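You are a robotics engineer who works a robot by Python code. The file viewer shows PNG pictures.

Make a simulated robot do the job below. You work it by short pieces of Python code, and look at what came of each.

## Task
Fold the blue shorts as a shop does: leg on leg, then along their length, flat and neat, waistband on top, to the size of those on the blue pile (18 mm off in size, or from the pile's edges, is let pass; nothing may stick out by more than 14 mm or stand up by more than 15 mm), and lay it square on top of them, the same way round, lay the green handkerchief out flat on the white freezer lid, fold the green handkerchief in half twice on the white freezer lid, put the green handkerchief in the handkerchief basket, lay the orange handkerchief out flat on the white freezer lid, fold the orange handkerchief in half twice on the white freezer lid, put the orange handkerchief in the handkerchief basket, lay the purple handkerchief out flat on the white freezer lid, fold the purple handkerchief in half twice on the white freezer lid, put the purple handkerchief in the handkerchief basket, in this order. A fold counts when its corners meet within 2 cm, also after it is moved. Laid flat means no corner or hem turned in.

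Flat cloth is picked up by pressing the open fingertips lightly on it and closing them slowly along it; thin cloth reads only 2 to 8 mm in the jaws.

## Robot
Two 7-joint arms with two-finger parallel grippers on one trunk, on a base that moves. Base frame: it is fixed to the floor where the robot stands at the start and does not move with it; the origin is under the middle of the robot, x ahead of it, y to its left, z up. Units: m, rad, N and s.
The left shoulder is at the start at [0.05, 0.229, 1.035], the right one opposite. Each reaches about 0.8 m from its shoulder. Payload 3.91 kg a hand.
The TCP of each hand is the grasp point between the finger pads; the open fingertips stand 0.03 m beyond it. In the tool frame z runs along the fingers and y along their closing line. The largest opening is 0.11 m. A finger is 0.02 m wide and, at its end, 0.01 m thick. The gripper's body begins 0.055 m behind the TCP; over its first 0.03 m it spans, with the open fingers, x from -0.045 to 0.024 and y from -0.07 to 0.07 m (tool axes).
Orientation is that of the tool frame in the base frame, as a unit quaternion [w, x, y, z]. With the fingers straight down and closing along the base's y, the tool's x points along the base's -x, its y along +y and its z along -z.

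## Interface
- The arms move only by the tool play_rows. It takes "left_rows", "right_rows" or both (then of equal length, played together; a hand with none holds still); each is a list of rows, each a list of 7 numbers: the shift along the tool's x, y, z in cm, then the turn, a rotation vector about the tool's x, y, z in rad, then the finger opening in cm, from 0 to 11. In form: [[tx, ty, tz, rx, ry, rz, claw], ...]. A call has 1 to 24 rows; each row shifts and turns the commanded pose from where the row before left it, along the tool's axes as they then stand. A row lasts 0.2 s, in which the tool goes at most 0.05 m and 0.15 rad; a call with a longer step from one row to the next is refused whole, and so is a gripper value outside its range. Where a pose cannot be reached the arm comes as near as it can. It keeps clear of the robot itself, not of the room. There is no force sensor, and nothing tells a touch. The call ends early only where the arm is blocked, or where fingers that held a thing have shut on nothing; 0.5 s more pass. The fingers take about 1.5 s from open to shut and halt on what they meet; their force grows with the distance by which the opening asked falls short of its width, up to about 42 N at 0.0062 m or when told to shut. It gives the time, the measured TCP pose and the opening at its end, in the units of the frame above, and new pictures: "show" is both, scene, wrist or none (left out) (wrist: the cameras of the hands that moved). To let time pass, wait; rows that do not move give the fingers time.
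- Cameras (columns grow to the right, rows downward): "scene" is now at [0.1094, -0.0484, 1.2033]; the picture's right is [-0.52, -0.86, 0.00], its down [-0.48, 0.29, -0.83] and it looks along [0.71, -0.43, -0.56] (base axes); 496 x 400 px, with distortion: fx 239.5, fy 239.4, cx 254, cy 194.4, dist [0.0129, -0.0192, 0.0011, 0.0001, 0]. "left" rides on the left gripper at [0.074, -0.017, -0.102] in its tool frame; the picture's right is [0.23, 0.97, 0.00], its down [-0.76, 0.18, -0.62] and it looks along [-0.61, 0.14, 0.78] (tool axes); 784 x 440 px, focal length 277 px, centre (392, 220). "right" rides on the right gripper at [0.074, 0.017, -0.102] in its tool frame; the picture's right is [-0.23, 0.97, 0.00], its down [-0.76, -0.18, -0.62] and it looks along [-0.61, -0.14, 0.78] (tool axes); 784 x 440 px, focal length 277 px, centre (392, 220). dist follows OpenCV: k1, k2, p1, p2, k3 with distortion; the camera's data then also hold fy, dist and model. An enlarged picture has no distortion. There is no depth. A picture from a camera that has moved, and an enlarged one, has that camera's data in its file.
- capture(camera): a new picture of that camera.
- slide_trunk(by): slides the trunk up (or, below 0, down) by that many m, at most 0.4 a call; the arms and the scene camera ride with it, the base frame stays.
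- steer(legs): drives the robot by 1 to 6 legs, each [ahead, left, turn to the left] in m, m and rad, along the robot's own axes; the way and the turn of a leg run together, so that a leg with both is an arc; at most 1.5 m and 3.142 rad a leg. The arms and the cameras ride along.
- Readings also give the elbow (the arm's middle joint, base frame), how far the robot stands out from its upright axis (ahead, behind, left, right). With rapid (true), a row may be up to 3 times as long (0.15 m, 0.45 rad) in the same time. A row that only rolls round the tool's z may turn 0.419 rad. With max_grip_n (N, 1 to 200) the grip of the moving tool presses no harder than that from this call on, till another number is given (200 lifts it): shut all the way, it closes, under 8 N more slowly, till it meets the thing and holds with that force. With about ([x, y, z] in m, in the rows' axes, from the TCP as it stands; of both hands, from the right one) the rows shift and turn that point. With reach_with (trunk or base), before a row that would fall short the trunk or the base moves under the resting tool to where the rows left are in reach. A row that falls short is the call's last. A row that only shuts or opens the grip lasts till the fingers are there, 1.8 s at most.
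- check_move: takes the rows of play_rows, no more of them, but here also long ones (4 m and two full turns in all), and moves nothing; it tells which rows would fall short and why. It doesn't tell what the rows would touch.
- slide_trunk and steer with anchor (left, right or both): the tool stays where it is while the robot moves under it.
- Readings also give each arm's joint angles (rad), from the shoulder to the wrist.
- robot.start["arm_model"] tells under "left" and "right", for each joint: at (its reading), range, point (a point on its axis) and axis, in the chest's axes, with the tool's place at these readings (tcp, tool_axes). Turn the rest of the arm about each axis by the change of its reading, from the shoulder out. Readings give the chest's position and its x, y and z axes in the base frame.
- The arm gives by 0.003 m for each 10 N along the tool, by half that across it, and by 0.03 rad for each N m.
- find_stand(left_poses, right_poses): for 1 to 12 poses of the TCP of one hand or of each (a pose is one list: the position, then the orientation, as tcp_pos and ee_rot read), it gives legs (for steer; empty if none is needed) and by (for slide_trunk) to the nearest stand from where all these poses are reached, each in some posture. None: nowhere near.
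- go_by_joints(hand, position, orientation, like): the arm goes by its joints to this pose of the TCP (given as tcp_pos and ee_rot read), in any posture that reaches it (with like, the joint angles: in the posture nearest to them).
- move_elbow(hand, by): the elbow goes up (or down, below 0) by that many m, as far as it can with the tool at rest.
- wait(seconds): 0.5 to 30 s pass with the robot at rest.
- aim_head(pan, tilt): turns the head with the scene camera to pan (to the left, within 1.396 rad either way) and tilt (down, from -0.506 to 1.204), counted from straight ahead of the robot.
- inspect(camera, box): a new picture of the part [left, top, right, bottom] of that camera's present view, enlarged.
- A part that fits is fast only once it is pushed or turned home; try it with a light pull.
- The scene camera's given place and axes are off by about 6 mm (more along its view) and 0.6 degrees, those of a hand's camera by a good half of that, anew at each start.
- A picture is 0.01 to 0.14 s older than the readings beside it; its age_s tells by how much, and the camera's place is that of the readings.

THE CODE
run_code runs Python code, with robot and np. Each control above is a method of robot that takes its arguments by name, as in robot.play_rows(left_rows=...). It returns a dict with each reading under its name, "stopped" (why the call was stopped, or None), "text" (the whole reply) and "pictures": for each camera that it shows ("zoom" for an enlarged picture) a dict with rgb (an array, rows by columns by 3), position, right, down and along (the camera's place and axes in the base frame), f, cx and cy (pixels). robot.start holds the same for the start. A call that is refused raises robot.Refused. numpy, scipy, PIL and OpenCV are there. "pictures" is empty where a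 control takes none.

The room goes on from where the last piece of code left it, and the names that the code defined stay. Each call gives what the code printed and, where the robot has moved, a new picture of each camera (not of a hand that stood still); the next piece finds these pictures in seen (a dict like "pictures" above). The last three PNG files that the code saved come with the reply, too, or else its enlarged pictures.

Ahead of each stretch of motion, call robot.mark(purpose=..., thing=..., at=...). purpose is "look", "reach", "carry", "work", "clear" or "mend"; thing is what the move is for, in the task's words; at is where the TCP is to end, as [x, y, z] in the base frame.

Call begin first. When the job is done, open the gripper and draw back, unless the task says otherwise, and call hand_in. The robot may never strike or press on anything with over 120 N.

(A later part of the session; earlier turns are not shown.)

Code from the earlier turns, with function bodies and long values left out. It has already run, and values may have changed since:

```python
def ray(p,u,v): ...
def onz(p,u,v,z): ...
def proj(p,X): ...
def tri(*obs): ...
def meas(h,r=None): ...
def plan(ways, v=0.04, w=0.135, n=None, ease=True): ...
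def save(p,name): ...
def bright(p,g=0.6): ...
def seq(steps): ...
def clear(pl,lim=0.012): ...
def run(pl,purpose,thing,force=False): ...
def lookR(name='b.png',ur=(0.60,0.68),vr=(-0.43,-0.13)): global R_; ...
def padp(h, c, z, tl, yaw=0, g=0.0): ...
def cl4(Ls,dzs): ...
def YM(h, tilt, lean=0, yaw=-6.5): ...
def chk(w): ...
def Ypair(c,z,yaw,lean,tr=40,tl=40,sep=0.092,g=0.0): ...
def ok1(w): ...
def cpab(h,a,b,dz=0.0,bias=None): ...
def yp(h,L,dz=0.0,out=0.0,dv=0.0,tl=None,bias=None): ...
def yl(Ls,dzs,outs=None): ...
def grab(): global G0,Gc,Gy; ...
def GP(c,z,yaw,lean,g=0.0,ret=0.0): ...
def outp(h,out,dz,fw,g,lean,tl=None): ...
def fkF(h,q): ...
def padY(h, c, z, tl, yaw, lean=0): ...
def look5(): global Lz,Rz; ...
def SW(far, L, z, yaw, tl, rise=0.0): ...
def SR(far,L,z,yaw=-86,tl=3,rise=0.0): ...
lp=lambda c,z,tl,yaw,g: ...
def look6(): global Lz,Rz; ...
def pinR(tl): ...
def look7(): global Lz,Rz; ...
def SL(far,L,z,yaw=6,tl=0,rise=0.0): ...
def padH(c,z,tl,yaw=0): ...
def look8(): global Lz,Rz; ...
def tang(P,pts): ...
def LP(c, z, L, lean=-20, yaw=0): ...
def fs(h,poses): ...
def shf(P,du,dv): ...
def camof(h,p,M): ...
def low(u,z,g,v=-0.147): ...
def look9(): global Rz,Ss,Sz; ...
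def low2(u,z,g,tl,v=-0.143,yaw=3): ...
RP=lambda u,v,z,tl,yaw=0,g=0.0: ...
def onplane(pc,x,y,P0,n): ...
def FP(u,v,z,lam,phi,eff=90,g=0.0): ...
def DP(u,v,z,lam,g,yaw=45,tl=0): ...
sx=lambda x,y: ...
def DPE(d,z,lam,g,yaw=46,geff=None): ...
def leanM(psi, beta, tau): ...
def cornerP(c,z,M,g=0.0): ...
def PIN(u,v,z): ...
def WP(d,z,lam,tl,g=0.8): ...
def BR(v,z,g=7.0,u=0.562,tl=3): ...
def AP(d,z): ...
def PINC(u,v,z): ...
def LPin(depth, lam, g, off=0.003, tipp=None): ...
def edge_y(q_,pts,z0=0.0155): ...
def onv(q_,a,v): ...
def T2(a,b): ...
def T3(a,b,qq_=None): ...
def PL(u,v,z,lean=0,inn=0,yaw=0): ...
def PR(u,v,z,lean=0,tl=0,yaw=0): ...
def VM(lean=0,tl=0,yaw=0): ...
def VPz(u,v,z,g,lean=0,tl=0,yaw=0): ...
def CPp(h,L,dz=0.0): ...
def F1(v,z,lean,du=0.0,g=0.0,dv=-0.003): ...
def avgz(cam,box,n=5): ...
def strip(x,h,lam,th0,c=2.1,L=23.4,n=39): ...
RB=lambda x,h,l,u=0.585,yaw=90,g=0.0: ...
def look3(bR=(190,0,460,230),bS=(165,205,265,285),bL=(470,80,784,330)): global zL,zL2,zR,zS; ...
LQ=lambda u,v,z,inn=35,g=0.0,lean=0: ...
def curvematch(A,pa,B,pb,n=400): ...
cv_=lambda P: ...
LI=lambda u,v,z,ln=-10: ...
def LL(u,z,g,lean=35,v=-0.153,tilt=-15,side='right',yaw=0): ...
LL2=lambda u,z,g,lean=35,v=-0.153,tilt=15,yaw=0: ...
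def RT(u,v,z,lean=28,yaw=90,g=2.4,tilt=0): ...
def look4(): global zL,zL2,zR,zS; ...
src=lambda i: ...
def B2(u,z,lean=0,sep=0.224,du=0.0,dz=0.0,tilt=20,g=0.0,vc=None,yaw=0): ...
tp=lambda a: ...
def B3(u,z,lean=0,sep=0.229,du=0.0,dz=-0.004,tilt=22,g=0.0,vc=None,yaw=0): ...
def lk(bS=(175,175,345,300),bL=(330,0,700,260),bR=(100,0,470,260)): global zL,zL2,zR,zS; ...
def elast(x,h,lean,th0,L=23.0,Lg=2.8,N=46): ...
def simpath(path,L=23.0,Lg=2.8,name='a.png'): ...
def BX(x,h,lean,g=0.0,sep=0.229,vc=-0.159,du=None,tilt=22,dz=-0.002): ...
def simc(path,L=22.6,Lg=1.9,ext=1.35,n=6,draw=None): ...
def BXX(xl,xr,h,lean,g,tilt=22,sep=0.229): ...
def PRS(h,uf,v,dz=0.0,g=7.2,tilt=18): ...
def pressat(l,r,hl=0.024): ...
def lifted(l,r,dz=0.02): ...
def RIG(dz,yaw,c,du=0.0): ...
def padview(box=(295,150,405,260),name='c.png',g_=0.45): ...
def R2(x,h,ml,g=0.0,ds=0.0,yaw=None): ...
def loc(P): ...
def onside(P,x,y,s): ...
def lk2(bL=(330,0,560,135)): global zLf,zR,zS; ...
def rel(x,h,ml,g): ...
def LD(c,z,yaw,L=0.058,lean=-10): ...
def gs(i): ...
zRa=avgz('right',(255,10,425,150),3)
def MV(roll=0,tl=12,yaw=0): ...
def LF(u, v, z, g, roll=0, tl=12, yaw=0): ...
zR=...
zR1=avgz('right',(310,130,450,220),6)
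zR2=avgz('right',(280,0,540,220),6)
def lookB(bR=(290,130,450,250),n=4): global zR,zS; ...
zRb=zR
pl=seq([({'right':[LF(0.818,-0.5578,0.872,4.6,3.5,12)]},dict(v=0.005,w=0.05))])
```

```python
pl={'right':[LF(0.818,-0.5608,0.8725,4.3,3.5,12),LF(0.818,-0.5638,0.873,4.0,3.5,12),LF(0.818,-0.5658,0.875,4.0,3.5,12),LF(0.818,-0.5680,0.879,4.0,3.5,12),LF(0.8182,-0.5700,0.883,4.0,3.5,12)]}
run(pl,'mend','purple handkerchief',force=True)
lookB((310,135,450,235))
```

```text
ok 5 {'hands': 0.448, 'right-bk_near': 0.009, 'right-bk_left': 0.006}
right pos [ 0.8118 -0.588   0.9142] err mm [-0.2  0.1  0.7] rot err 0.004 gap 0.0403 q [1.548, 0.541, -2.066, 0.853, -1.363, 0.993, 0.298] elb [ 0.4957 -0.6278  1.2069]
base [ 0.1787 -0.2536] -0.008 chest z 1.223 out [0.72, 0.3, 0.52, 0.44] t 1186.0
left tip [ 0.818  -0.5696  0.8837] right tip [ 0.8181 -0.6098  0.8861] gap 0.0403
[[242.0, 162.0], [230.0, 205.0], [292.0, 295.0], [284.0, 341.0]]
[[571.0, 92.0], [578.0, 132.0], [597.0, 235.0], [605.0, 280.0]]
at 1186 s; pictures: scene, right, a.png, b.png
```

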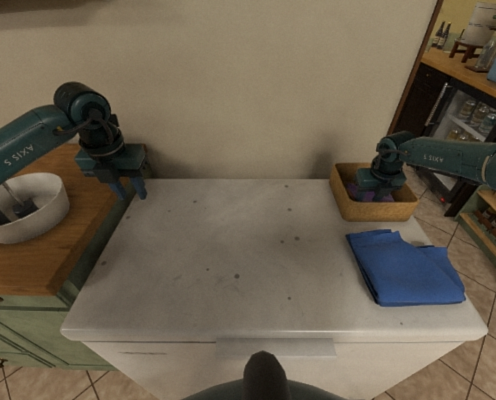

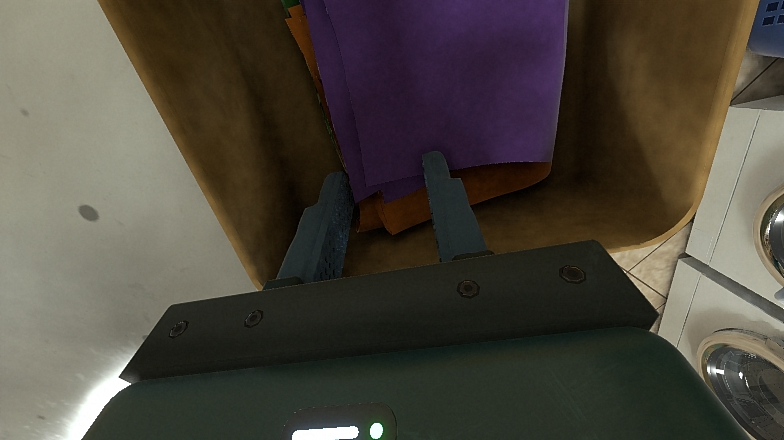

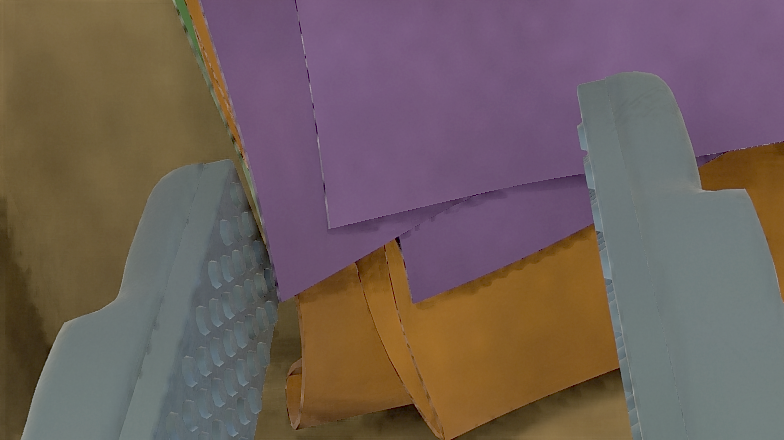

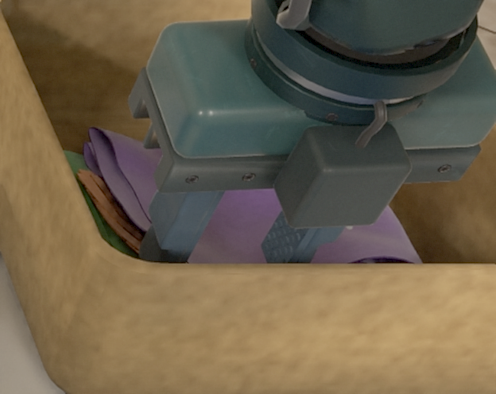

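```python
zA=avgz('right',(335,170,405,240),8);save(bright(zA,0.45),'a.png')
pp,M,g=meas('right');y=M[:,1]*np.sign(M[1,1]);tip=pp+0.03*M[:,2]+y*(g/2+0.0008)
def onpad(q,a):
    pp,M,g=meas('right');y=M[:,1]*np.sign(M[1,1]);tip=pp+0.03*M[:,2]+y*(g/2+0.0008)
    o,d=ray(q,*a);X=o+d*((tip-o)@y)/(d@y);return np.round(X,4),np.round((X-tip)@M*100,2)
for a_ in ((280,301),(272,260),(298,295),(284,290),(233,160)): print(a_,onpad(zR,a_))
for nm,a_,X in (('c3',(280,301),(0.8112,-0.5618,0.8806)),('c2',(329,228),(0.817,-0.574,0.8803)),('c1',(413,303),(0.8045,-0.583,0.881)),('or low',(297,428),(0.7904,-0.5614,0.866)),('or top',(443,438),(0.786,-0.582,0.883))):
    o,d=ray(zR,*a_);print(nm,np.round(proj(zR,[X])[0]),a_,'same u ->',np.round(o+d*(X[0]-o[0])/d[0],4))
```

```text
(280, 301) (array([ 0.809 , -0.5687,  0.885 ]), array([-0.85, -0.  , -0.32]))
(272, 260) (array([ 0.8139, -0.5689,  0.8829]), array([-0.42, -0.  , -0.01]))
(298, 295) (array([ 0.8058, -0.5693,  0.8758]), array([-1.36, -0.  ,  0.52]))
(284, 290) (array([ 0.8091, -0.5689,  0.8817]), array([-0.91,  0.  ,  0.01]))
(233, 160) (array([ 0.8284, -0.5686,  0.8863]), array([ 1.07, -0.  , -0.03]))
c3 [228. 284.] (280, 301) same u -> [ 0.8112 -0.5701  0.8909]
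c2 [306. 222.] (329, 228) same u -> [ 0.817  -0.5774  0.8847]
c1 [397. 298.] (413, 303) same u -> [ 0.8045 -0.5852  0.884 ]
or low [281. 374.] (297, 428) same u -> [ 0.7904 -0.5657  0.8845]
or top [422. 427.] (443, 438) same u -> [ 0.786  -0.5849  0.8874]
at 1186 s; pictures: a.png
```

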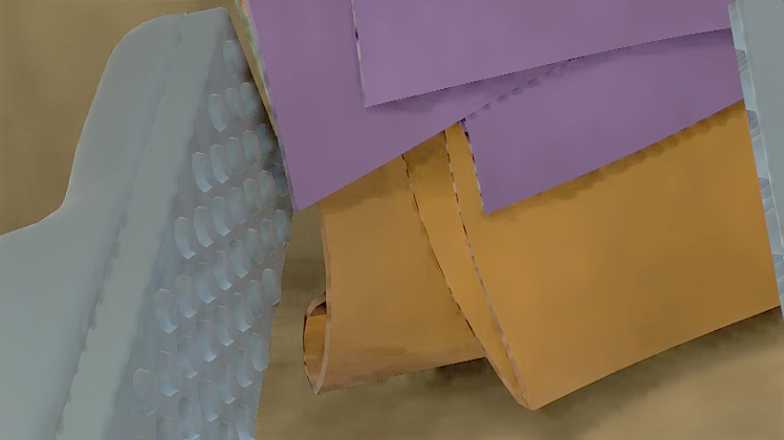

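```python
pl={'right':[LF(0.818,-0.5680,0.8795,4.0,3.5,12),LF(0.818,-0.5658,0.8765,4.0,3.5,12),LF(0.818,-0.5630,0.875,4.0,3.5,12),LF(0.818,-0.5600,0.8755,4.0,3.5,12),LF(0.818,-0.5585,0.8765,4.0,3.5,12)]}
run(pl,'mend','purple handkerchief',force=True)
lookB((310,135,450,245))
for nm,X in (('c3',(0.8112,-0.5618,0.8806)),('c2',(0.817,-0.574,0.8803)),('c1',(0.8045,-0.583,0.881)),('or low',(0.7904,-0.5614,0.866))): print(nm,np.round(proj(zR,[X])[0]))
```

```text
ok 5 {'hands': 0.444, 'right-bk_near': 0.009, 'right-bk_left': 0.006}
right pos [ 0.8118 -0.5764  0.9071] err mm [0.1 0.3 0.1] rot err 0.004 gap 0.0403 q [1.538, 0.52, -2.07, 0.855, -1.372, 0.984, 0.326] elb [ 0.4987 -0.6213  1.2041]
base [ 0.1787 -0.2536] -0.008 chest z 1.223 out [0.72, 0.3, 0.52, 0.44] t 1187.3
left tip [ 0.8181 -0.5579  0.8766] right tip [ 0.8182 -0.5982  0.879 ] gap 0.0403
[[254.0, 145.0], [244.0, 183.0], [300.0, 265.0], [292.0, 307.0]]
[[553.0, 81.0], [559.0, 118.0], [576.0, 211.0], [584.0, 251.0]]
c3 [315. 257.]
c2 [391. 198.]
c1 [476. 270.]
or low [357. 343.]
at 1187 s; pictures: scene, right, a.png, b.png
```

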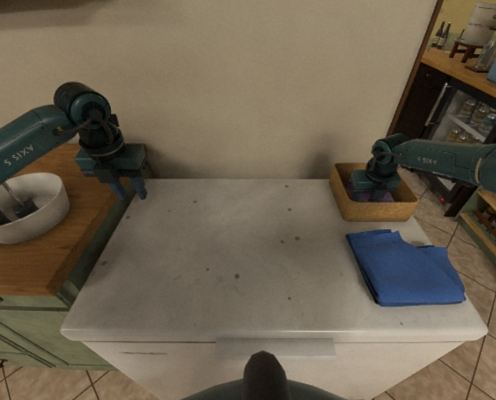

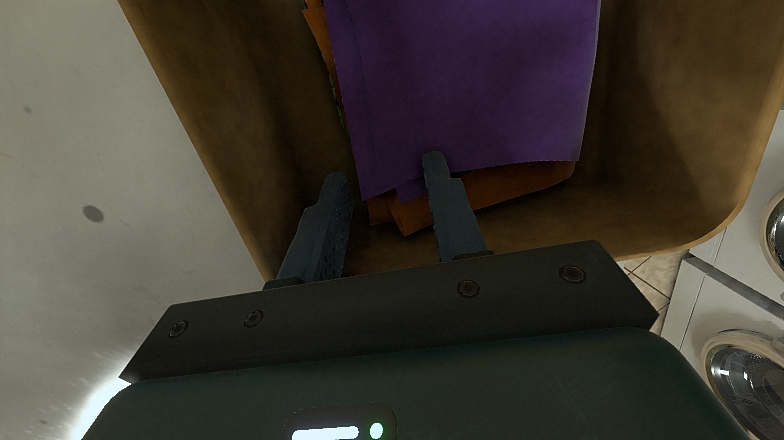

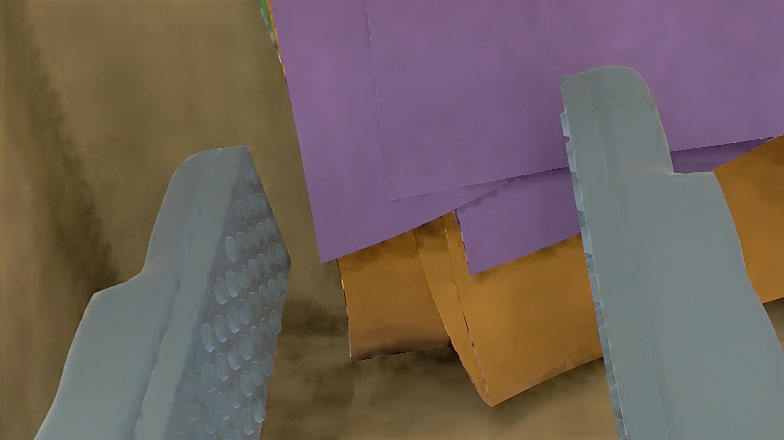

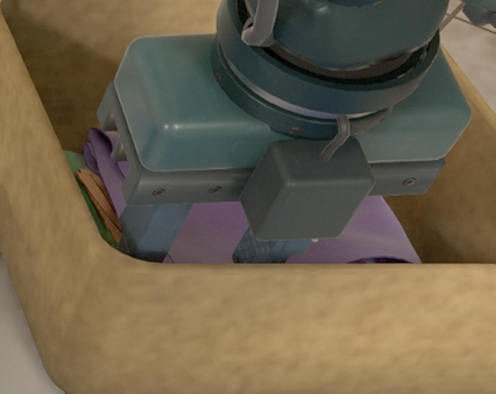

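```python
pl={'right':[LF(0.818,-0.5612,0.8772,4.0,3.5,12),LF(0.818,-0.5640,0.8776,4.0,3.5,12),LF(0.818,-0.5664,0.8796,4.0,3.5,12),LF(0.818,-0.5688,0.8835,4.0,3.5,12),LF(0.8182,-0.5708,0.8875,4.0,3.5,12)]}
run(pl,'mend','purple handkerchief',force=True)
lookB((310,135,450,245))
for nm,X in (('c3',(0.8112,-0.5618,0.8806)),('c2',(0.817,-0.574,0.8803)),('c1',(0.8045,-0.583,0.881)),('or low',(0.7904,-0.5614,0.869))): print(nm,np.round(proj(zR,[X])[0]))
```

```text
ok 5 {'hands': 0.446, 'right-bk_near': 0.01, 'right-bk_left': 0.009}
right pos [ 0.812  -0.589   0.9184] err mm [ 0.  -0.   0.4] rot err 0.004 gap 0.0403 q [1.555, 0.548, -2.061, 0.86, -1.367, 1.002, 0.298] elb [ 0.4951 -0.6289  1.2091]
base [ 0.1787 -0.2536] -0.008 chest z 1.223 out [0.72, 0.3, 0.52, 0.44] t 1188.7
left tip [ 0.8182 -0.5706  0.8879] right tip [ 0.8183 -0.6108  0.8903] gap 0.0403
[[252.0, 145.0], [242.0, 183.0], [298.0, 265.0], [291.0, 307.0]]
[[551.0, 81.0], [558.0, 117.0], [575.0, 211.0], [582.0, 251.0]]
c3 [239. 248.]
c2 [308. 193.]
c1 [389. 260.]
or low [285. 337.]
at 1189 s; pictures: scene, right, a.png, b.png
```

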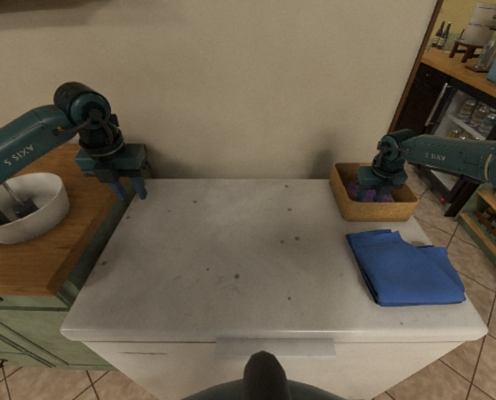

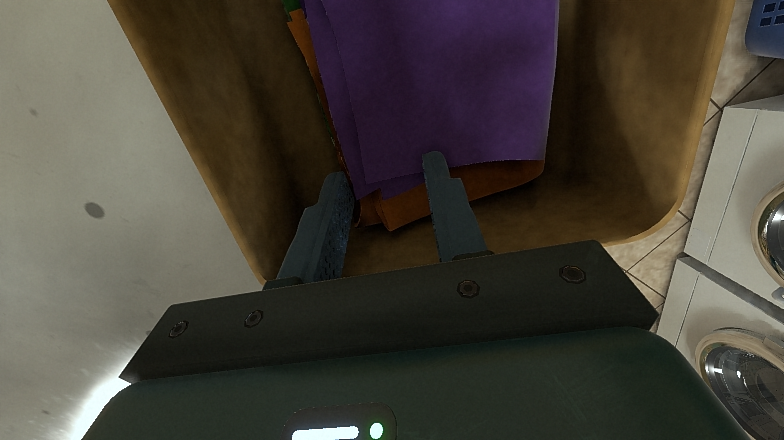

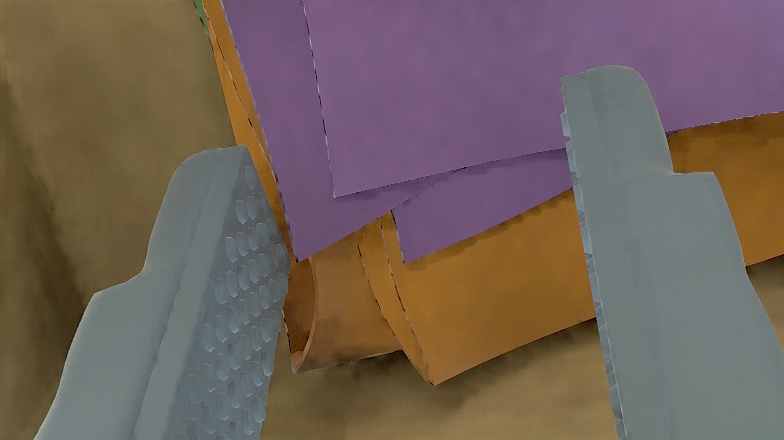

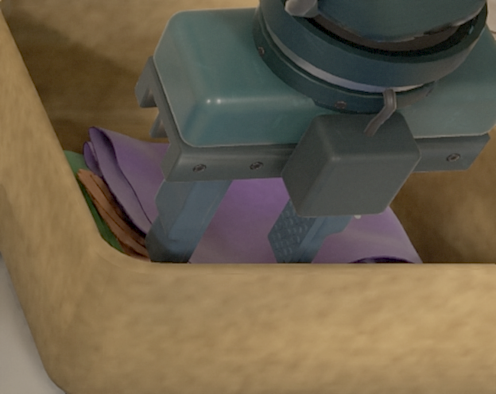

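```python
print(onpad(zR,(297,262)));o,d=ray(zR,297,262);print(o+d*(0.8112-o[0])/d[0])
pl={'right':[LF(0.8182,-0.5690,0.8880,4.0,3.5,12),LF(0.8182,-0.5672,0.8885,4.0,3.5,12)]}
run(pl,'mend','purple handkerchief',force=True)
lookB((320,150,430,235))
for nm,X in (('c3',(0.8112,-0.5618,0.8806)),('c2',(0.817,-0.574,0.8803)),('c1',(0.8045,-0.5822,0.881)),('or low',(0.7904,-0.5614,0.869))): print(nm,np.round(proj(zR,[X])[0]))
```

```text
(array([ 0.8079, -0.5701,  0.883 ]), array([-1.11, -0.  ,  0.26]))
[ 0.8112 -0.572   0.8919]
ok 2 {'hands': 0.449}
right pos [ 0.8121 -0.586   0.9194] err mm [ 0.2 -0.6  0.4] rot err 0.004 gap 0.0403 q [1.559, 0.545, -2.063, 0.867, -1.368, 1.004, 0.309] elb [ 0.4956 -0.6278  1.2099]
base [ 0.1787 -0.2536] -0.008 chest z 1.223 out [0.72, 0.3, 0.52, 0.44] t 1189.4
left tip [ 0.8184 -0.5676  0.8889] right tip [ 0.8184 -0.6078  0.8913] gap 0.0403
[[238.0, 108.0], [225.0, 158.0], [297.0, 264.0], [288.0, 318.0]]
[[626.0, 25.0], [634.0, 72.0], [656.0, 194.0], [666.0, 246.0]]
c3 [247. 234.]
c2 [337. 163.]
c1 [434. 251.]
or low [304. 350.]
at 1190 s; pictures: scene, a.png, b.png
```

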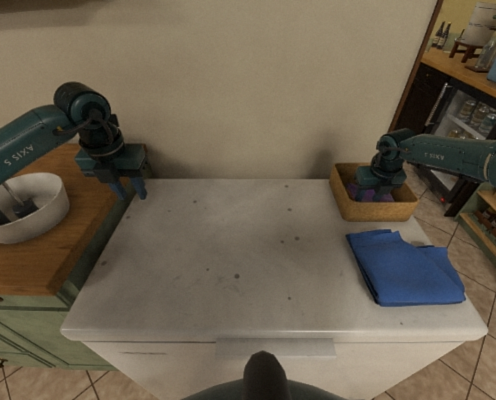

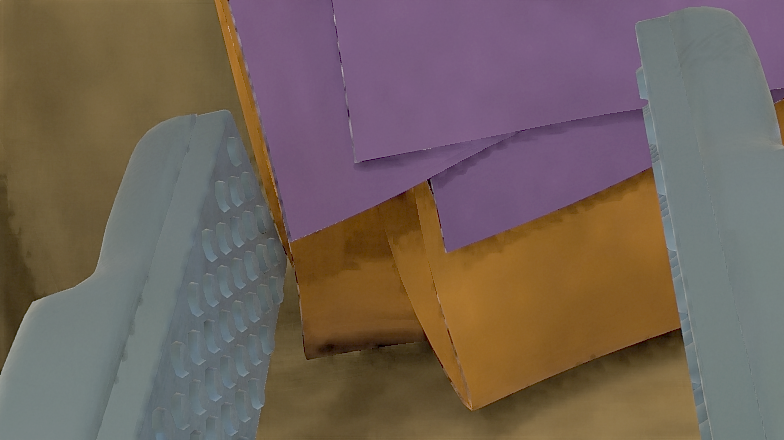

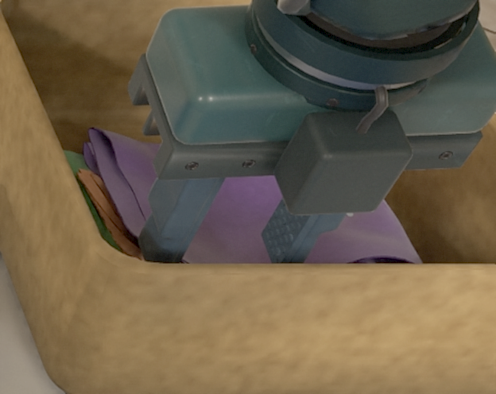

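```python
zP=zR
for nm,a_ in (('c3',(289,242)),('c2',(355,162)),('c1',(447,252))):
    print(nm,[np.round(onz(zR,*a_,z_),4) for z_ in (0.878,0.881,0.885,0.889)])
print(onpad(zR,(289,242)))
zS2=avgz('scene',(345,180,375,206),10);save(bright(zS2,0.55),'b.png')
print(np.round(proj(zS2,[[0.811,-0.567,0.881],[0.8125,-0.569,0.889],[0.83,-0.567,0.878],[0.85,-0.566,0.873]])))
zA=avgz('right',(340,175,400,215),8);save(bright(zA,0.45),'a.png')
```

```text
c3 [array([ 0.8082, -0.5656,  0.878 ]), array([ 0.8093, -0.5663,  0.881 ]), array([ 0.8107, -0.5671,  0.885 ]), array([ 0.8121, -0.568 ,  0.889 ])]
c2 [array([ 0.8159, -0.5757,  0.878 ]), array([ 0.8168, -0.5761,  0.881 ]), array([ 0.818 , -0.5767,  0.885 ]), array([ 0.8192, -0.5773,  0.889 ])]
c1 [array([ 0.8028, -0.5833,  0.878 ]), array([ 0.804 , -0.5837,  0.881 ]), array([ 0.8055, -0.5841,  0.885 ]), array([ 0.8071, -0.5845,  0.889 ])]
(array([ 0.8105, -0.567 ,  0.8846]), array([-0.86,  0.  ,  0.26]))
[[213. 367.]
 [231. 334.]
 [180. 316.]
 [140. 271.]]
at 1190 s; pictures: b.png, a.png
```

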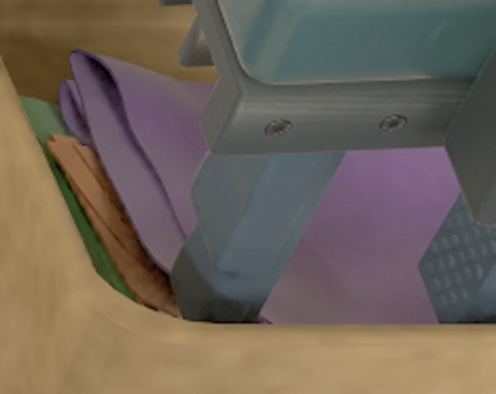

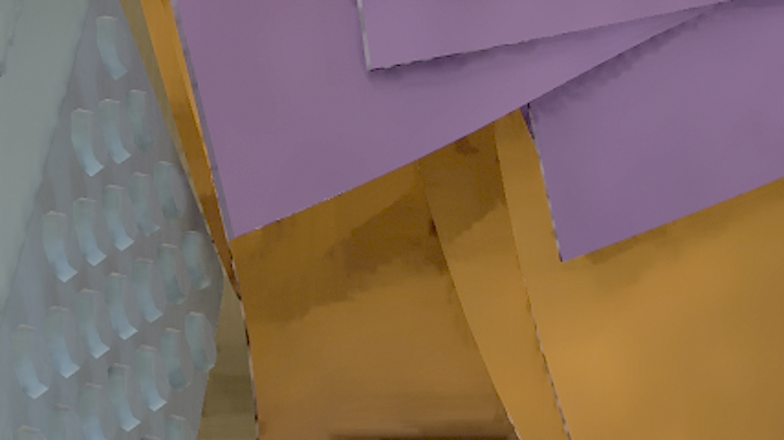

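```python
pl={'right':[LF(0.8184,-0.5692,0.8912,4.0,3.5,12),LF(0.8188,-0.5720,0.8955,4.0,3.5,12),LF(0.8194,-0.5755,0.900,4.0,3.5,12),LF(0.820,-0.579,0.904,4.0,3.5,12)]}
run(pl,'mend','purple handkerchief',force=True)
lookB((310,135,440,235))
for nm,X in (('c3',(0.8112,-0.5618,0.8806)),('c2',(0.817,-0.574,0.8803)),('c1',(0.804,-0.5837,0.881)),('or low',(0.7904,-0.5614,0.869))): print(nm,np.round(proj(zR,[X])[0]))
```

```text
ok 4 {'hands': 0.451}
right pos [ 0.8137 -0.5976  0.9348] err mm [-0.  -0.4  0.3] rot err 0.004 gap 0.0403 q [1.581, 0.564, -2.053, 0.86, -1.36, 1.031, 0.278] elb [ 0.4927 -0.634   1.2168]
base [ 0.1787 -0.2536] -0.008 chest z 1.223 out [0.72, 0.3, 0.52, 0.45] t 1190.6
left tip [ 0.82   -0.5792  0.9043] right tip [ 0.82   -0.6194  0.9067] gap 0.0403
[[264.0, 157.0], [253.0, 200.0], [315.0, 290.0], [307.0, 336.0]]
[[594.0, 87.0], [601.0, 127.0], [620.0, 230.0], [628.0, 275.0]]
c3 [213. 254.]
c2 [282. 198.]
c1 [369. 268.]
or low [263. 346.]
at 1191 s; pictures: scene, right, a.png, b.png
```

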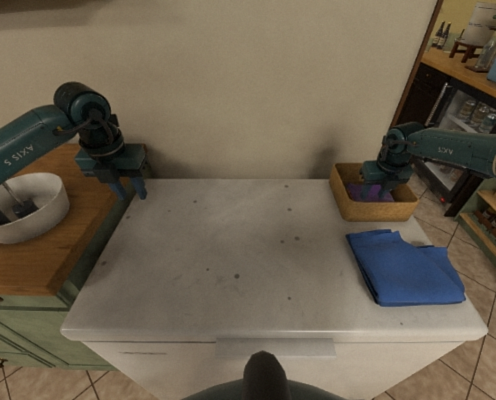

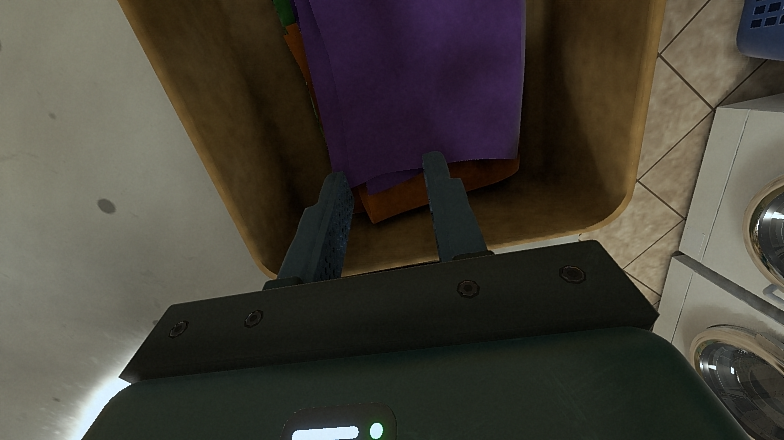

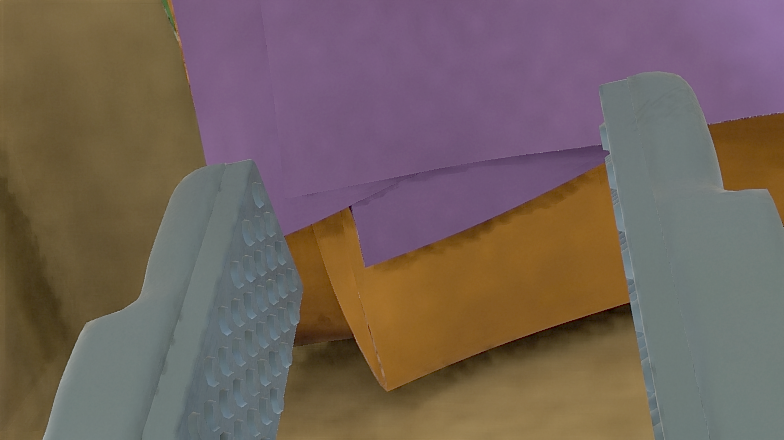

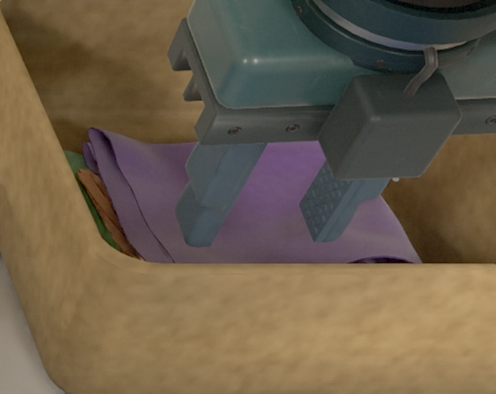

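```python
pl=plan({'right':[LF(0.817,-0.564,0.897,4.0,3,12),LF(0.8155,-0.5588,0.885,4.0,3,12),LF(0.8155,-0.5584,0.8715,4.0,3,12)]},v=0.009,w=0.05)
run(pl,'mend','purple handkerchief',force=min(clear(pl).values())>0.0025)
lookB((320,150,430,235))
for nm,X in (('c3',(0.8112,-0.5618,0.8806)),('c2',(0.817,-0.574,0.8803)),('c1',(0.8045,-0.583,0.881)),('or low',(0.7904,-0.5614,0.869))): print(nm,np.round(proj(zR,[X])[0]))
```

```text
ok 5 {'hands': 0.442, 'right-bk_near': 0.006, 'right-bk_left': 0.004}
right pos [ 0.8091 -0.5764  0.9022] err mm [-0.2  0.5  0.3] rot err 0.005 gap 0.0403 q [1.525, 0.532, -2.058, 0.867, -1.381, 0.976, 0.33] elb [ 0.4969 -0.6252  1.2012]
base [ 0.1787 -0.2536] -0.008 chest z 1.223 out [0.71, 0.3, 0.52, 0.44] t 1192.2
left tip [ 0.8153 -0.5577  0.8719] right tip [ 0.8155 -0.5979  0.8739] gap 0.0403
[[237.0, 111.0], [223.0, 161.0], [297.0, 267.0], [287.0, 321.0]]
[[624.0, 28.0], [632.0, 75.0], [655.0, 196.0], [664.0, 248.0]]
c3 [307. 249.]
c2 [408. 170.]
c1 [522. 267.]
or low [363. 376.]
at 1192 s; pictures: scene, right, a.png, b.png
```

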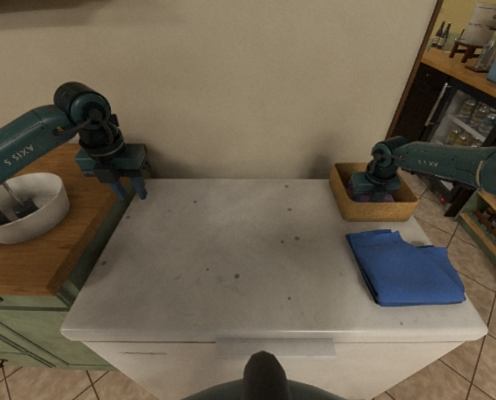

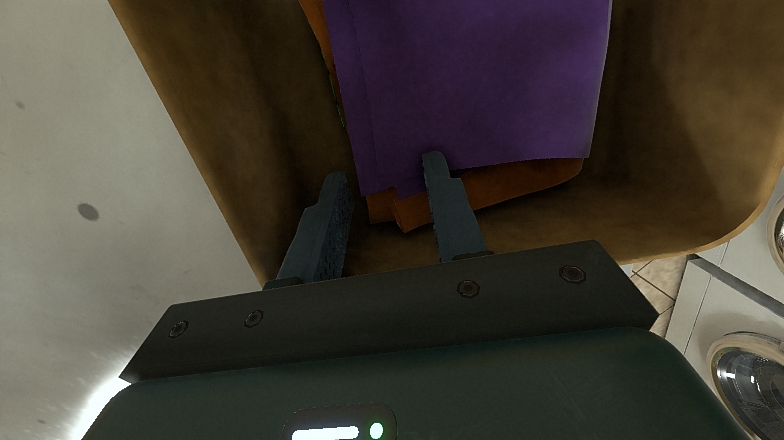

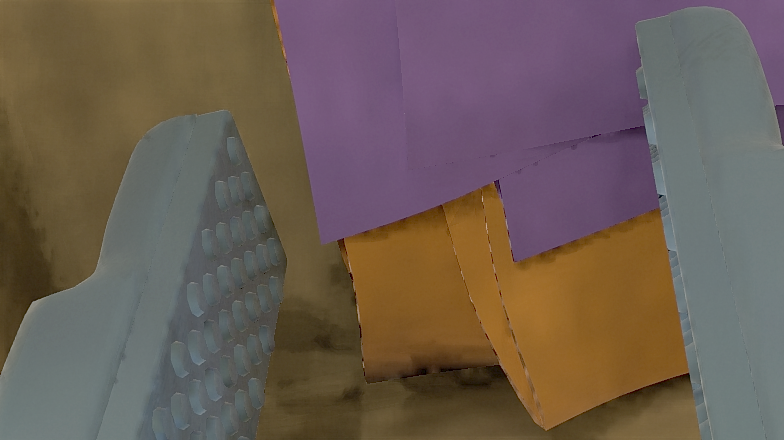

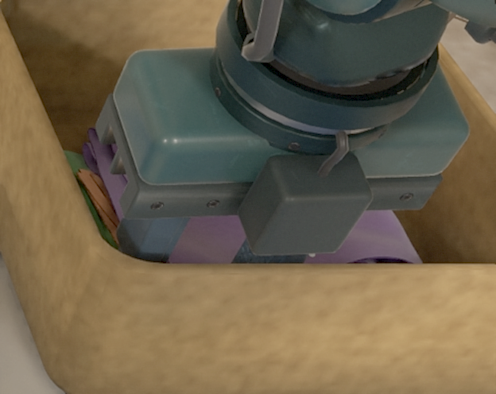

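```python
pl={'right':[LF(0.8155,v_,z_,4.0,3,12) for v_,z_ in ((-0.5615,0.872),(-0.5644,0.8728),(-0.566,0.8755),(-0.5673,0.879),(-0.5684,0.8825))]}
run(pl,'mend','purple handkerchief',force=True)
lookB((320,150,430,235))
for nm,X in (('c3',(0.8112,-0.5633,0.8806)),('c2',(0.817,-0.574,0.8803)),('c1',(0.8045,-0.5822,0.881)),('or low',(0.7904,-0.5614,0.869))): print(nm,np.round(proj(zR,[X])[0]))
```

```text
ok 5 {'hands': 0.448, 'right-bk_near': 0.006, 'right-bk_left': 0.008}
right pos [ 0.809  -0.5868  0.9133] err mm [-0.3  0.1  0.4] rot err 0.004 gap 0.0403 q [1.545, 0.557, -2.051, 0.876, -1.377, 0.993, 0.311] elb [ 0.4938 -0.6316  1.2071]
base [ 0.1787 -0.2536] -0.008 chest z 1.223 out [0.71, 0.3, 0.52, 0.45] t 1193.6
left tip [ 0.8153 -0.5681  0.883 ] right tip [ 0.8153 -0.6083  0.885 ] gap 0.0403
[[239.0, 112.0], [226.0, 162.0], [299.0, 268.0], [289.0, 322.0]]
[[626.0, 29.0], [635.0, 76.0], [657.0, 197.0], [667.0, 249.0]]
c3 [242. 229.]
c2 [321. 158.]
c1 [423. 250.]
or low [290. 353.]
at 1194 s; pictures: scene, right, a.png, b.png
```

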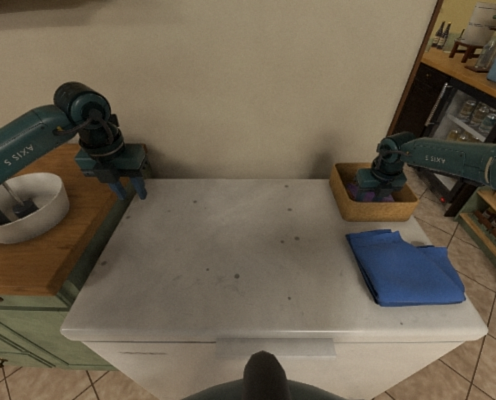

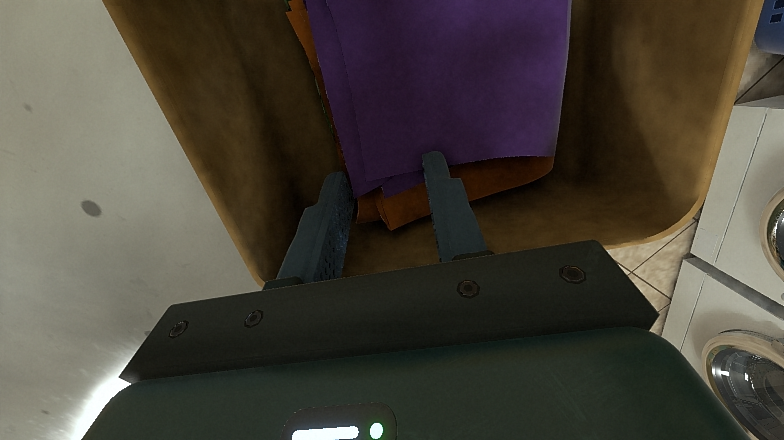

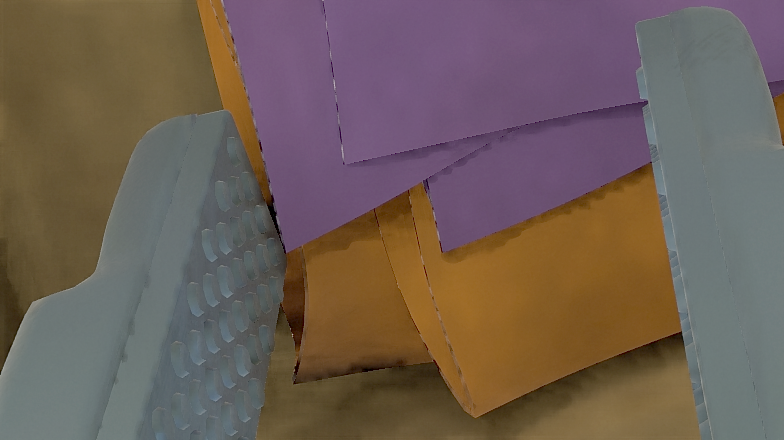

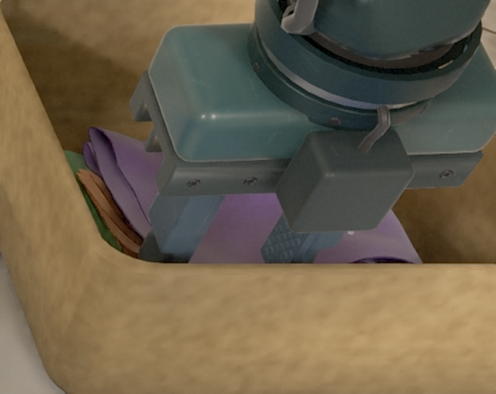

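```python
def atu(q,a,u): o,d=ray(q,*a);return np.round(o+d*(u-o[0])/d[0],4)
print(atu(zR,(286,254),0.8112),onpad(zR,(286,254)),atu(zR,(345,164),0.817),atu(zR,(442,251),0.8045))
pl={'right':[LF(0.8155,-0.5664,0.8832,4.0,3,12)]}
run(pl,'mend','purple handkerchief',force=True)
lookB((320,150,430,235))
for nm,X in (('c3',(0.8112,-0.5633,0.8806)),('c2',(0.817,-0.574,0.8803)),('c1',(0.8045,-0.5822,0.881)),('or low',(0.7904,-0.5614,0.869))): print(nm,np.round(proj(zR,[X])[0]))
```

```text
[ 0.8112 -0.5698  0.8916] (array([ 0.8075, -0.5674,  0.8813]), array([-0.79,  0.  ,  0.  ])) [ 0.817  -0.577   0.8843] [ 0.8045 -0.5844  0.8825]
ok 1 {'hands': 0.45}
right pos [ 0.809  -0.585   0.9143] err mm [-0.3 -0.1  0.7] rot err 0.004 gap 0.0403 q [1.548, 0.555, -2.053, 0.881, -1.379, 0.995, 0.316] elb [ 0.4935 -0.6305  1.207 ]
base [ 0.1787 -0.2536] -0.008 chest z 1.223 out [0.71, 0.3, 0.52, 0.44] t 1194.2
left tip [ 0.8153 -0.5663  0.884 ] right tip [ 0.8153 -0.6065  0.886 ] gap 0.0403
[[241.0, 112.0], [227.0, 162.0], [300.0, 267.0], [290.0, 322.0]]
[[628.0, 29.0], [637.0, 76.0], [659.0, 197.0], [668.0, 250.0]]
c3 [260. 222.]
c2 [340. 151.]
c1 [440. 243.]
or low [306. 346.]
at 1195 s; pictures: scene, a.png, b.png
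```

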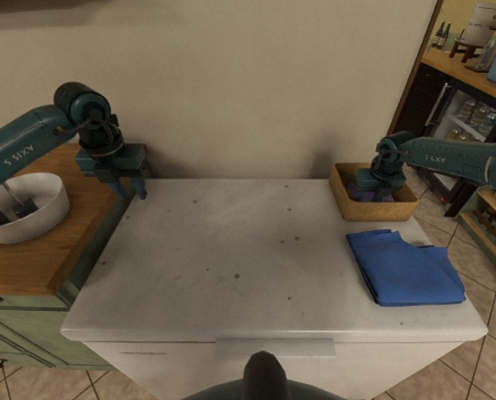

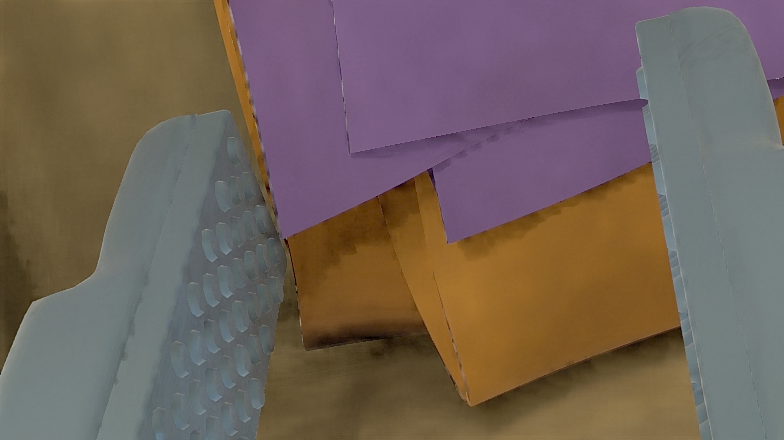

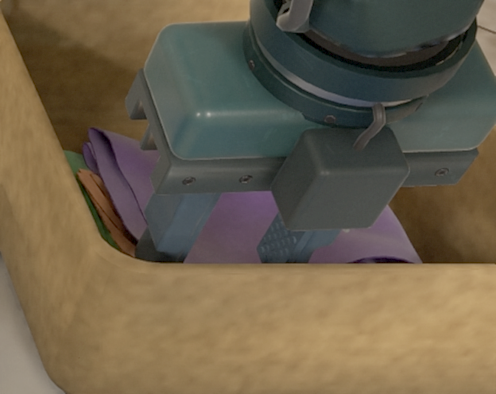

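```python
print(atu(zR,(282,239),0.8112))
pl={'right':[LF(0.8155+du,-0.5621-dx/100,0.8835+(h-0.75)/100,4.0,3,12) for h,dx,du in ((0.8,0.8,0),(1.2,1.1,0.0003),(1.7,1.4,0.0007),(2.2,1.75,0.0012))]}
run(pl,'mend','purple handkerchief',force=True)
lookB((310,130,440,235))
for nm,X in (('c3',(0.8112,-0.5633,0.8806)),('c2',(0.817,-0.574,0.8803)),('c1',(0.8045,-0.5822,0.881)),('or low',(0.7904,-0.5614,0.869))): print(nm,np.round(proj(zR,[X])[0]))
```

```text
[ 0.8112 -0.5668  0.8877]
ok 4 {'hands': 0.454}
right pos [ 0.8103 -0.5984  0.9285] err mm [-0.2 -0.4  0.1] rot err 0.004 gap 0.0403 q [1.569, 0.578, -2.042, 0.874, -1.368, 1.021, 0.279] elb [ 0.4903 -0.6369  1.2129]
base [ 0.1787 -0.2536] -0.008 chest z 1.223 out [0.72, 0.3, 0.52, 0.45] t 1195.7
left tip [ 0.8166 -0.5797  0.8982] right tip [ 0.8166 -0.62    0.9002] gap 0.0403
[[269.0, 174.0], [258.0, 214.0], [317.0, 300.0], [309.0, 343.0]]
[[582.0, 107.0], [589.0, 145.0], [607.0, 243.0], [615.0, 285.0]]
c3 [214. 256.]
c2 [271. 204.]
c1 [348. 272.]
or low [256. 349.]
at 1196 s; pictures: scene, right, a.png, b.png
```

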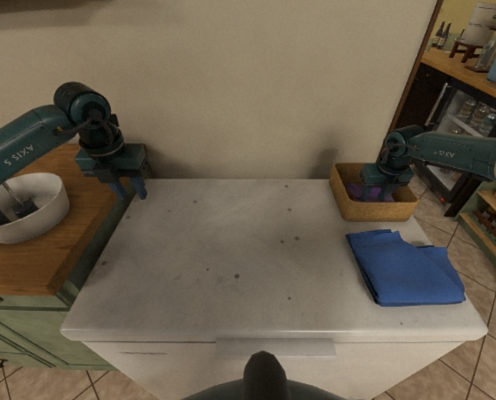

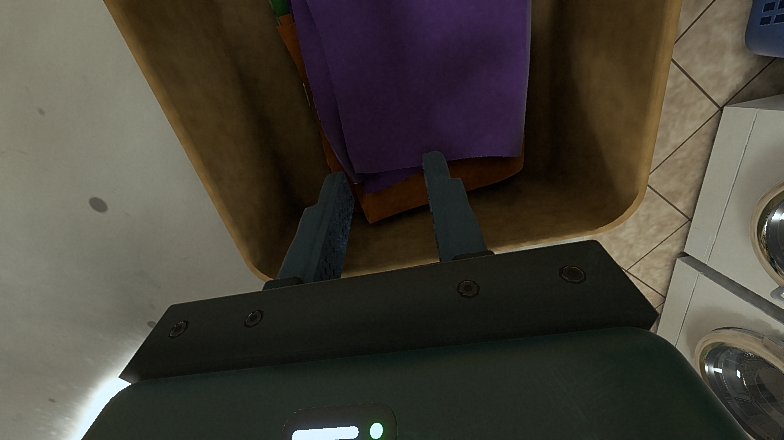

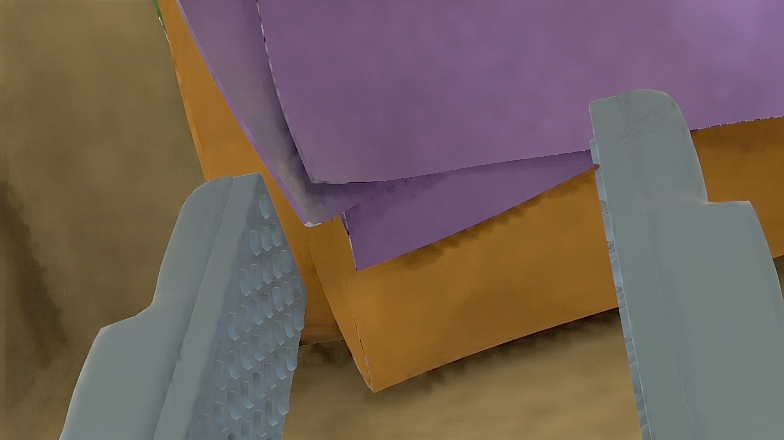

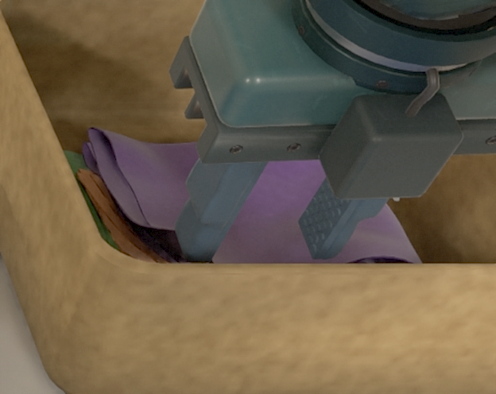

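```python
def offpad(q,a,off=0.0020):
    pp,M,g=meas('right');y=M[:,1]*np.sign(M[1,1]);tip=pp+0.03*M[:,2]+y*(g/2-off)
    o,d=ray(q,*a);X=o+d*((tip-o)@y)/(d@y);return np.round(X,4),np.round((X-tip)@M*100,2)
for off in (0.001,0.002,0.003): print(offpad(zR,(305,226),off),offpad(zR,(312,182),off+0.003))
zA=avgz('right',(325,140,405,200),8);save(bright(zA,0.45),'a.png')
zS2=avgz('scene',(345,178,385,208),10);save(bright(zS2,0.5),'b.png');zQ=zR
print(np.round(proj(zS2,[[0.815,-0.5815,0.90],[0.83,-0.575,0.893],[0.85,-0.57,0.885],[0.87,-0.568,0.875]])))
```

```text
(array([ 0.8169, -0.5809,  0.8946]), array([-0.05,  0.  ,  0.37])) (array([ 0.823 , -0.5838,  0.8961]), array([ 0.57, -0.  ,  0.36]))
(array([ 0.818 , -0.5817,  0.8983]), array([0.14, 0.  , 0.03])) (array([ 0.824 , -0.5846,  0.9001]), array([ 0.76, -0.  , -0.01]))
(array([ 0.8192, -0.5825,  0.9021]), array([ 0.33,  0.  , -0.32])) (array([ 0.8251, -0.5854,  0.9042]), array([ 0.95, -0.  , -0.38]))
[[234. 274.]
 [177. 254.]
 [121. 225.]
 [ 78. 203.]]
at 1196 s; pictures: a.png, b.png
```

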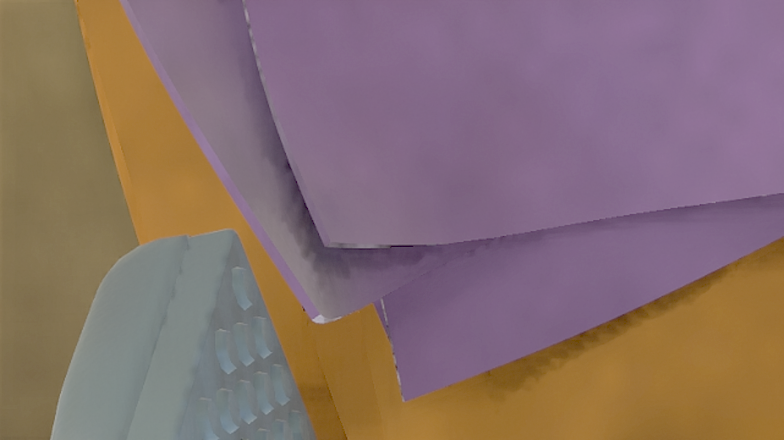

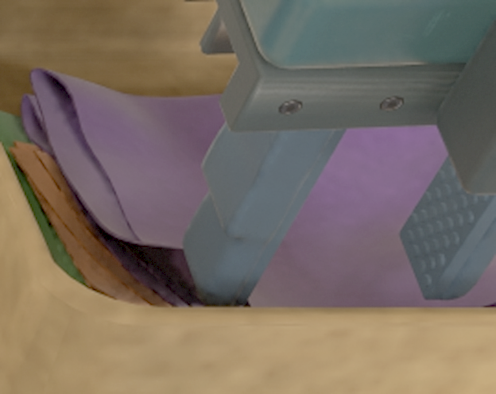

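```python
print(np.round(curvematch(zS2,[(183,248),(160,246),(135,242),(110,233),(90,208),(70,170)],zQ,[(305,226),(270,172),(230,100),(200,42),(178,0)]),4))
zW=avgz('right',(260,0,460,200),5);save(bright(zW,0.5),'a.png')
pp,M,g=meas('right');y=M[:,1]*np.sign(M[1,1]);tip=pp+0.03*M[:,2]
print(np.round(proj(zS2,[tip+s_*y*(g/2+t_)+M[:,0]*xx for s_ in (1,-1) for t_ in (0,0.01) for xx in (0.009,-0.009)])))
```

```text
[[ 0.8315 -0.5768  0.8936  0.    ]
 [ 0.8372 -0.5744  0.8892  0.    ]
 [ 0.8441 -0.5718  0.8844  0.    ]
 [ 0.8484 -0.5691  0.8824  0.0018]
 [ 0.8508 -0.5671  0.8863  0.0053]
 [ 0.8539 -0.5652  0.8935  0.0097]]
[[211. 245.]
 [233. 306.]
 [169. 247.]
 [190. 308.]
 [380. 238.]
 [404. 299.]
 [422. 237.]
 [447. 298.]]
at 1196 s; pictures: a.png
```

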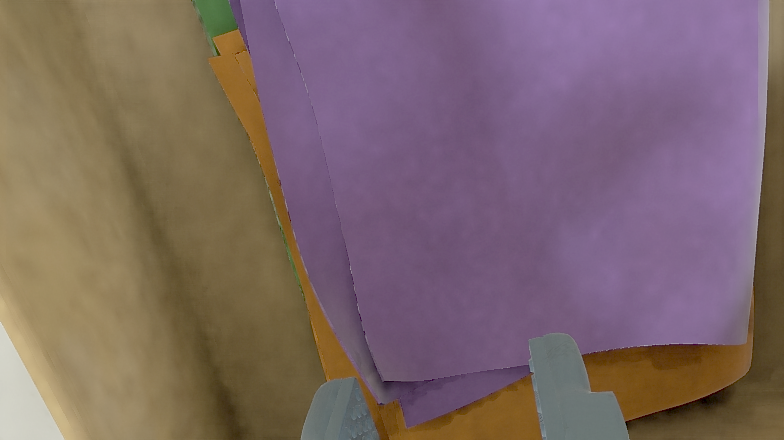

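```python
print('crease near',onz(zW,748,343,0.878),'far',onz(zW,768,20,0.875),'old',onz(zR2,584,304,0.878))
gs_=[3.6,3.2,2.8,2.4,2.0,1.6,1.2,0.8]
pl={'right':[LF(0.8175,-0.5798-0.0001*i,0.8978-0.00015*i,g_,3,12) for i,g_ in enumerate(gs_)]}
p_=LF(0.8175,-0.5808,0.8966,0.5,3,12);pl['right']+=[(p_[0],p_[1],0.0)]*3
run(pl,'mend','purple handkerchief',force=True)
lookB((320,130,440,230));print(np.round(proj(zR,[(0.8045,-0.5822,0.881)])))
```

```text
crease near [ 0.8066 -0.6803  0.878 ] far [ 0.8789 -0.6874  0.875 ] old [ 0.8073 -0.6798  0.878 ]
ok 11 {'hands': 0.445}
right pos [ 0.8112 -0.5821  0.9263] err mm [-0.1 -0.3  0.3] rot err 0.004 gap 0.0012 q [1.569, 0.555, -2.046, 0.892, -1.382, 1.018, 0.323] elb [ 0.494  -0.6314  1.213 ]
base [ 0.1787 -0.2536] -0.008 chest z 1.223 out [0.72, 0.3, 0.52, 0.44] t 1198.0
left tip [ 0.8175 -0.5829  0.897 ] right tip [ 0.8175 -0.5841  0.897 ] gap 0.0012
[[399.0, 148.0], [396.0, 190.0], [438.0, 286.0], [437.0, 331.0]]
[[408.0, 146.0], [406.0, 187.0], [447.0, 284.0], [447.0, 329.0]]
[[437. 272.]]
at 1198 s; pictures: scene, right, a.png, b.png
```

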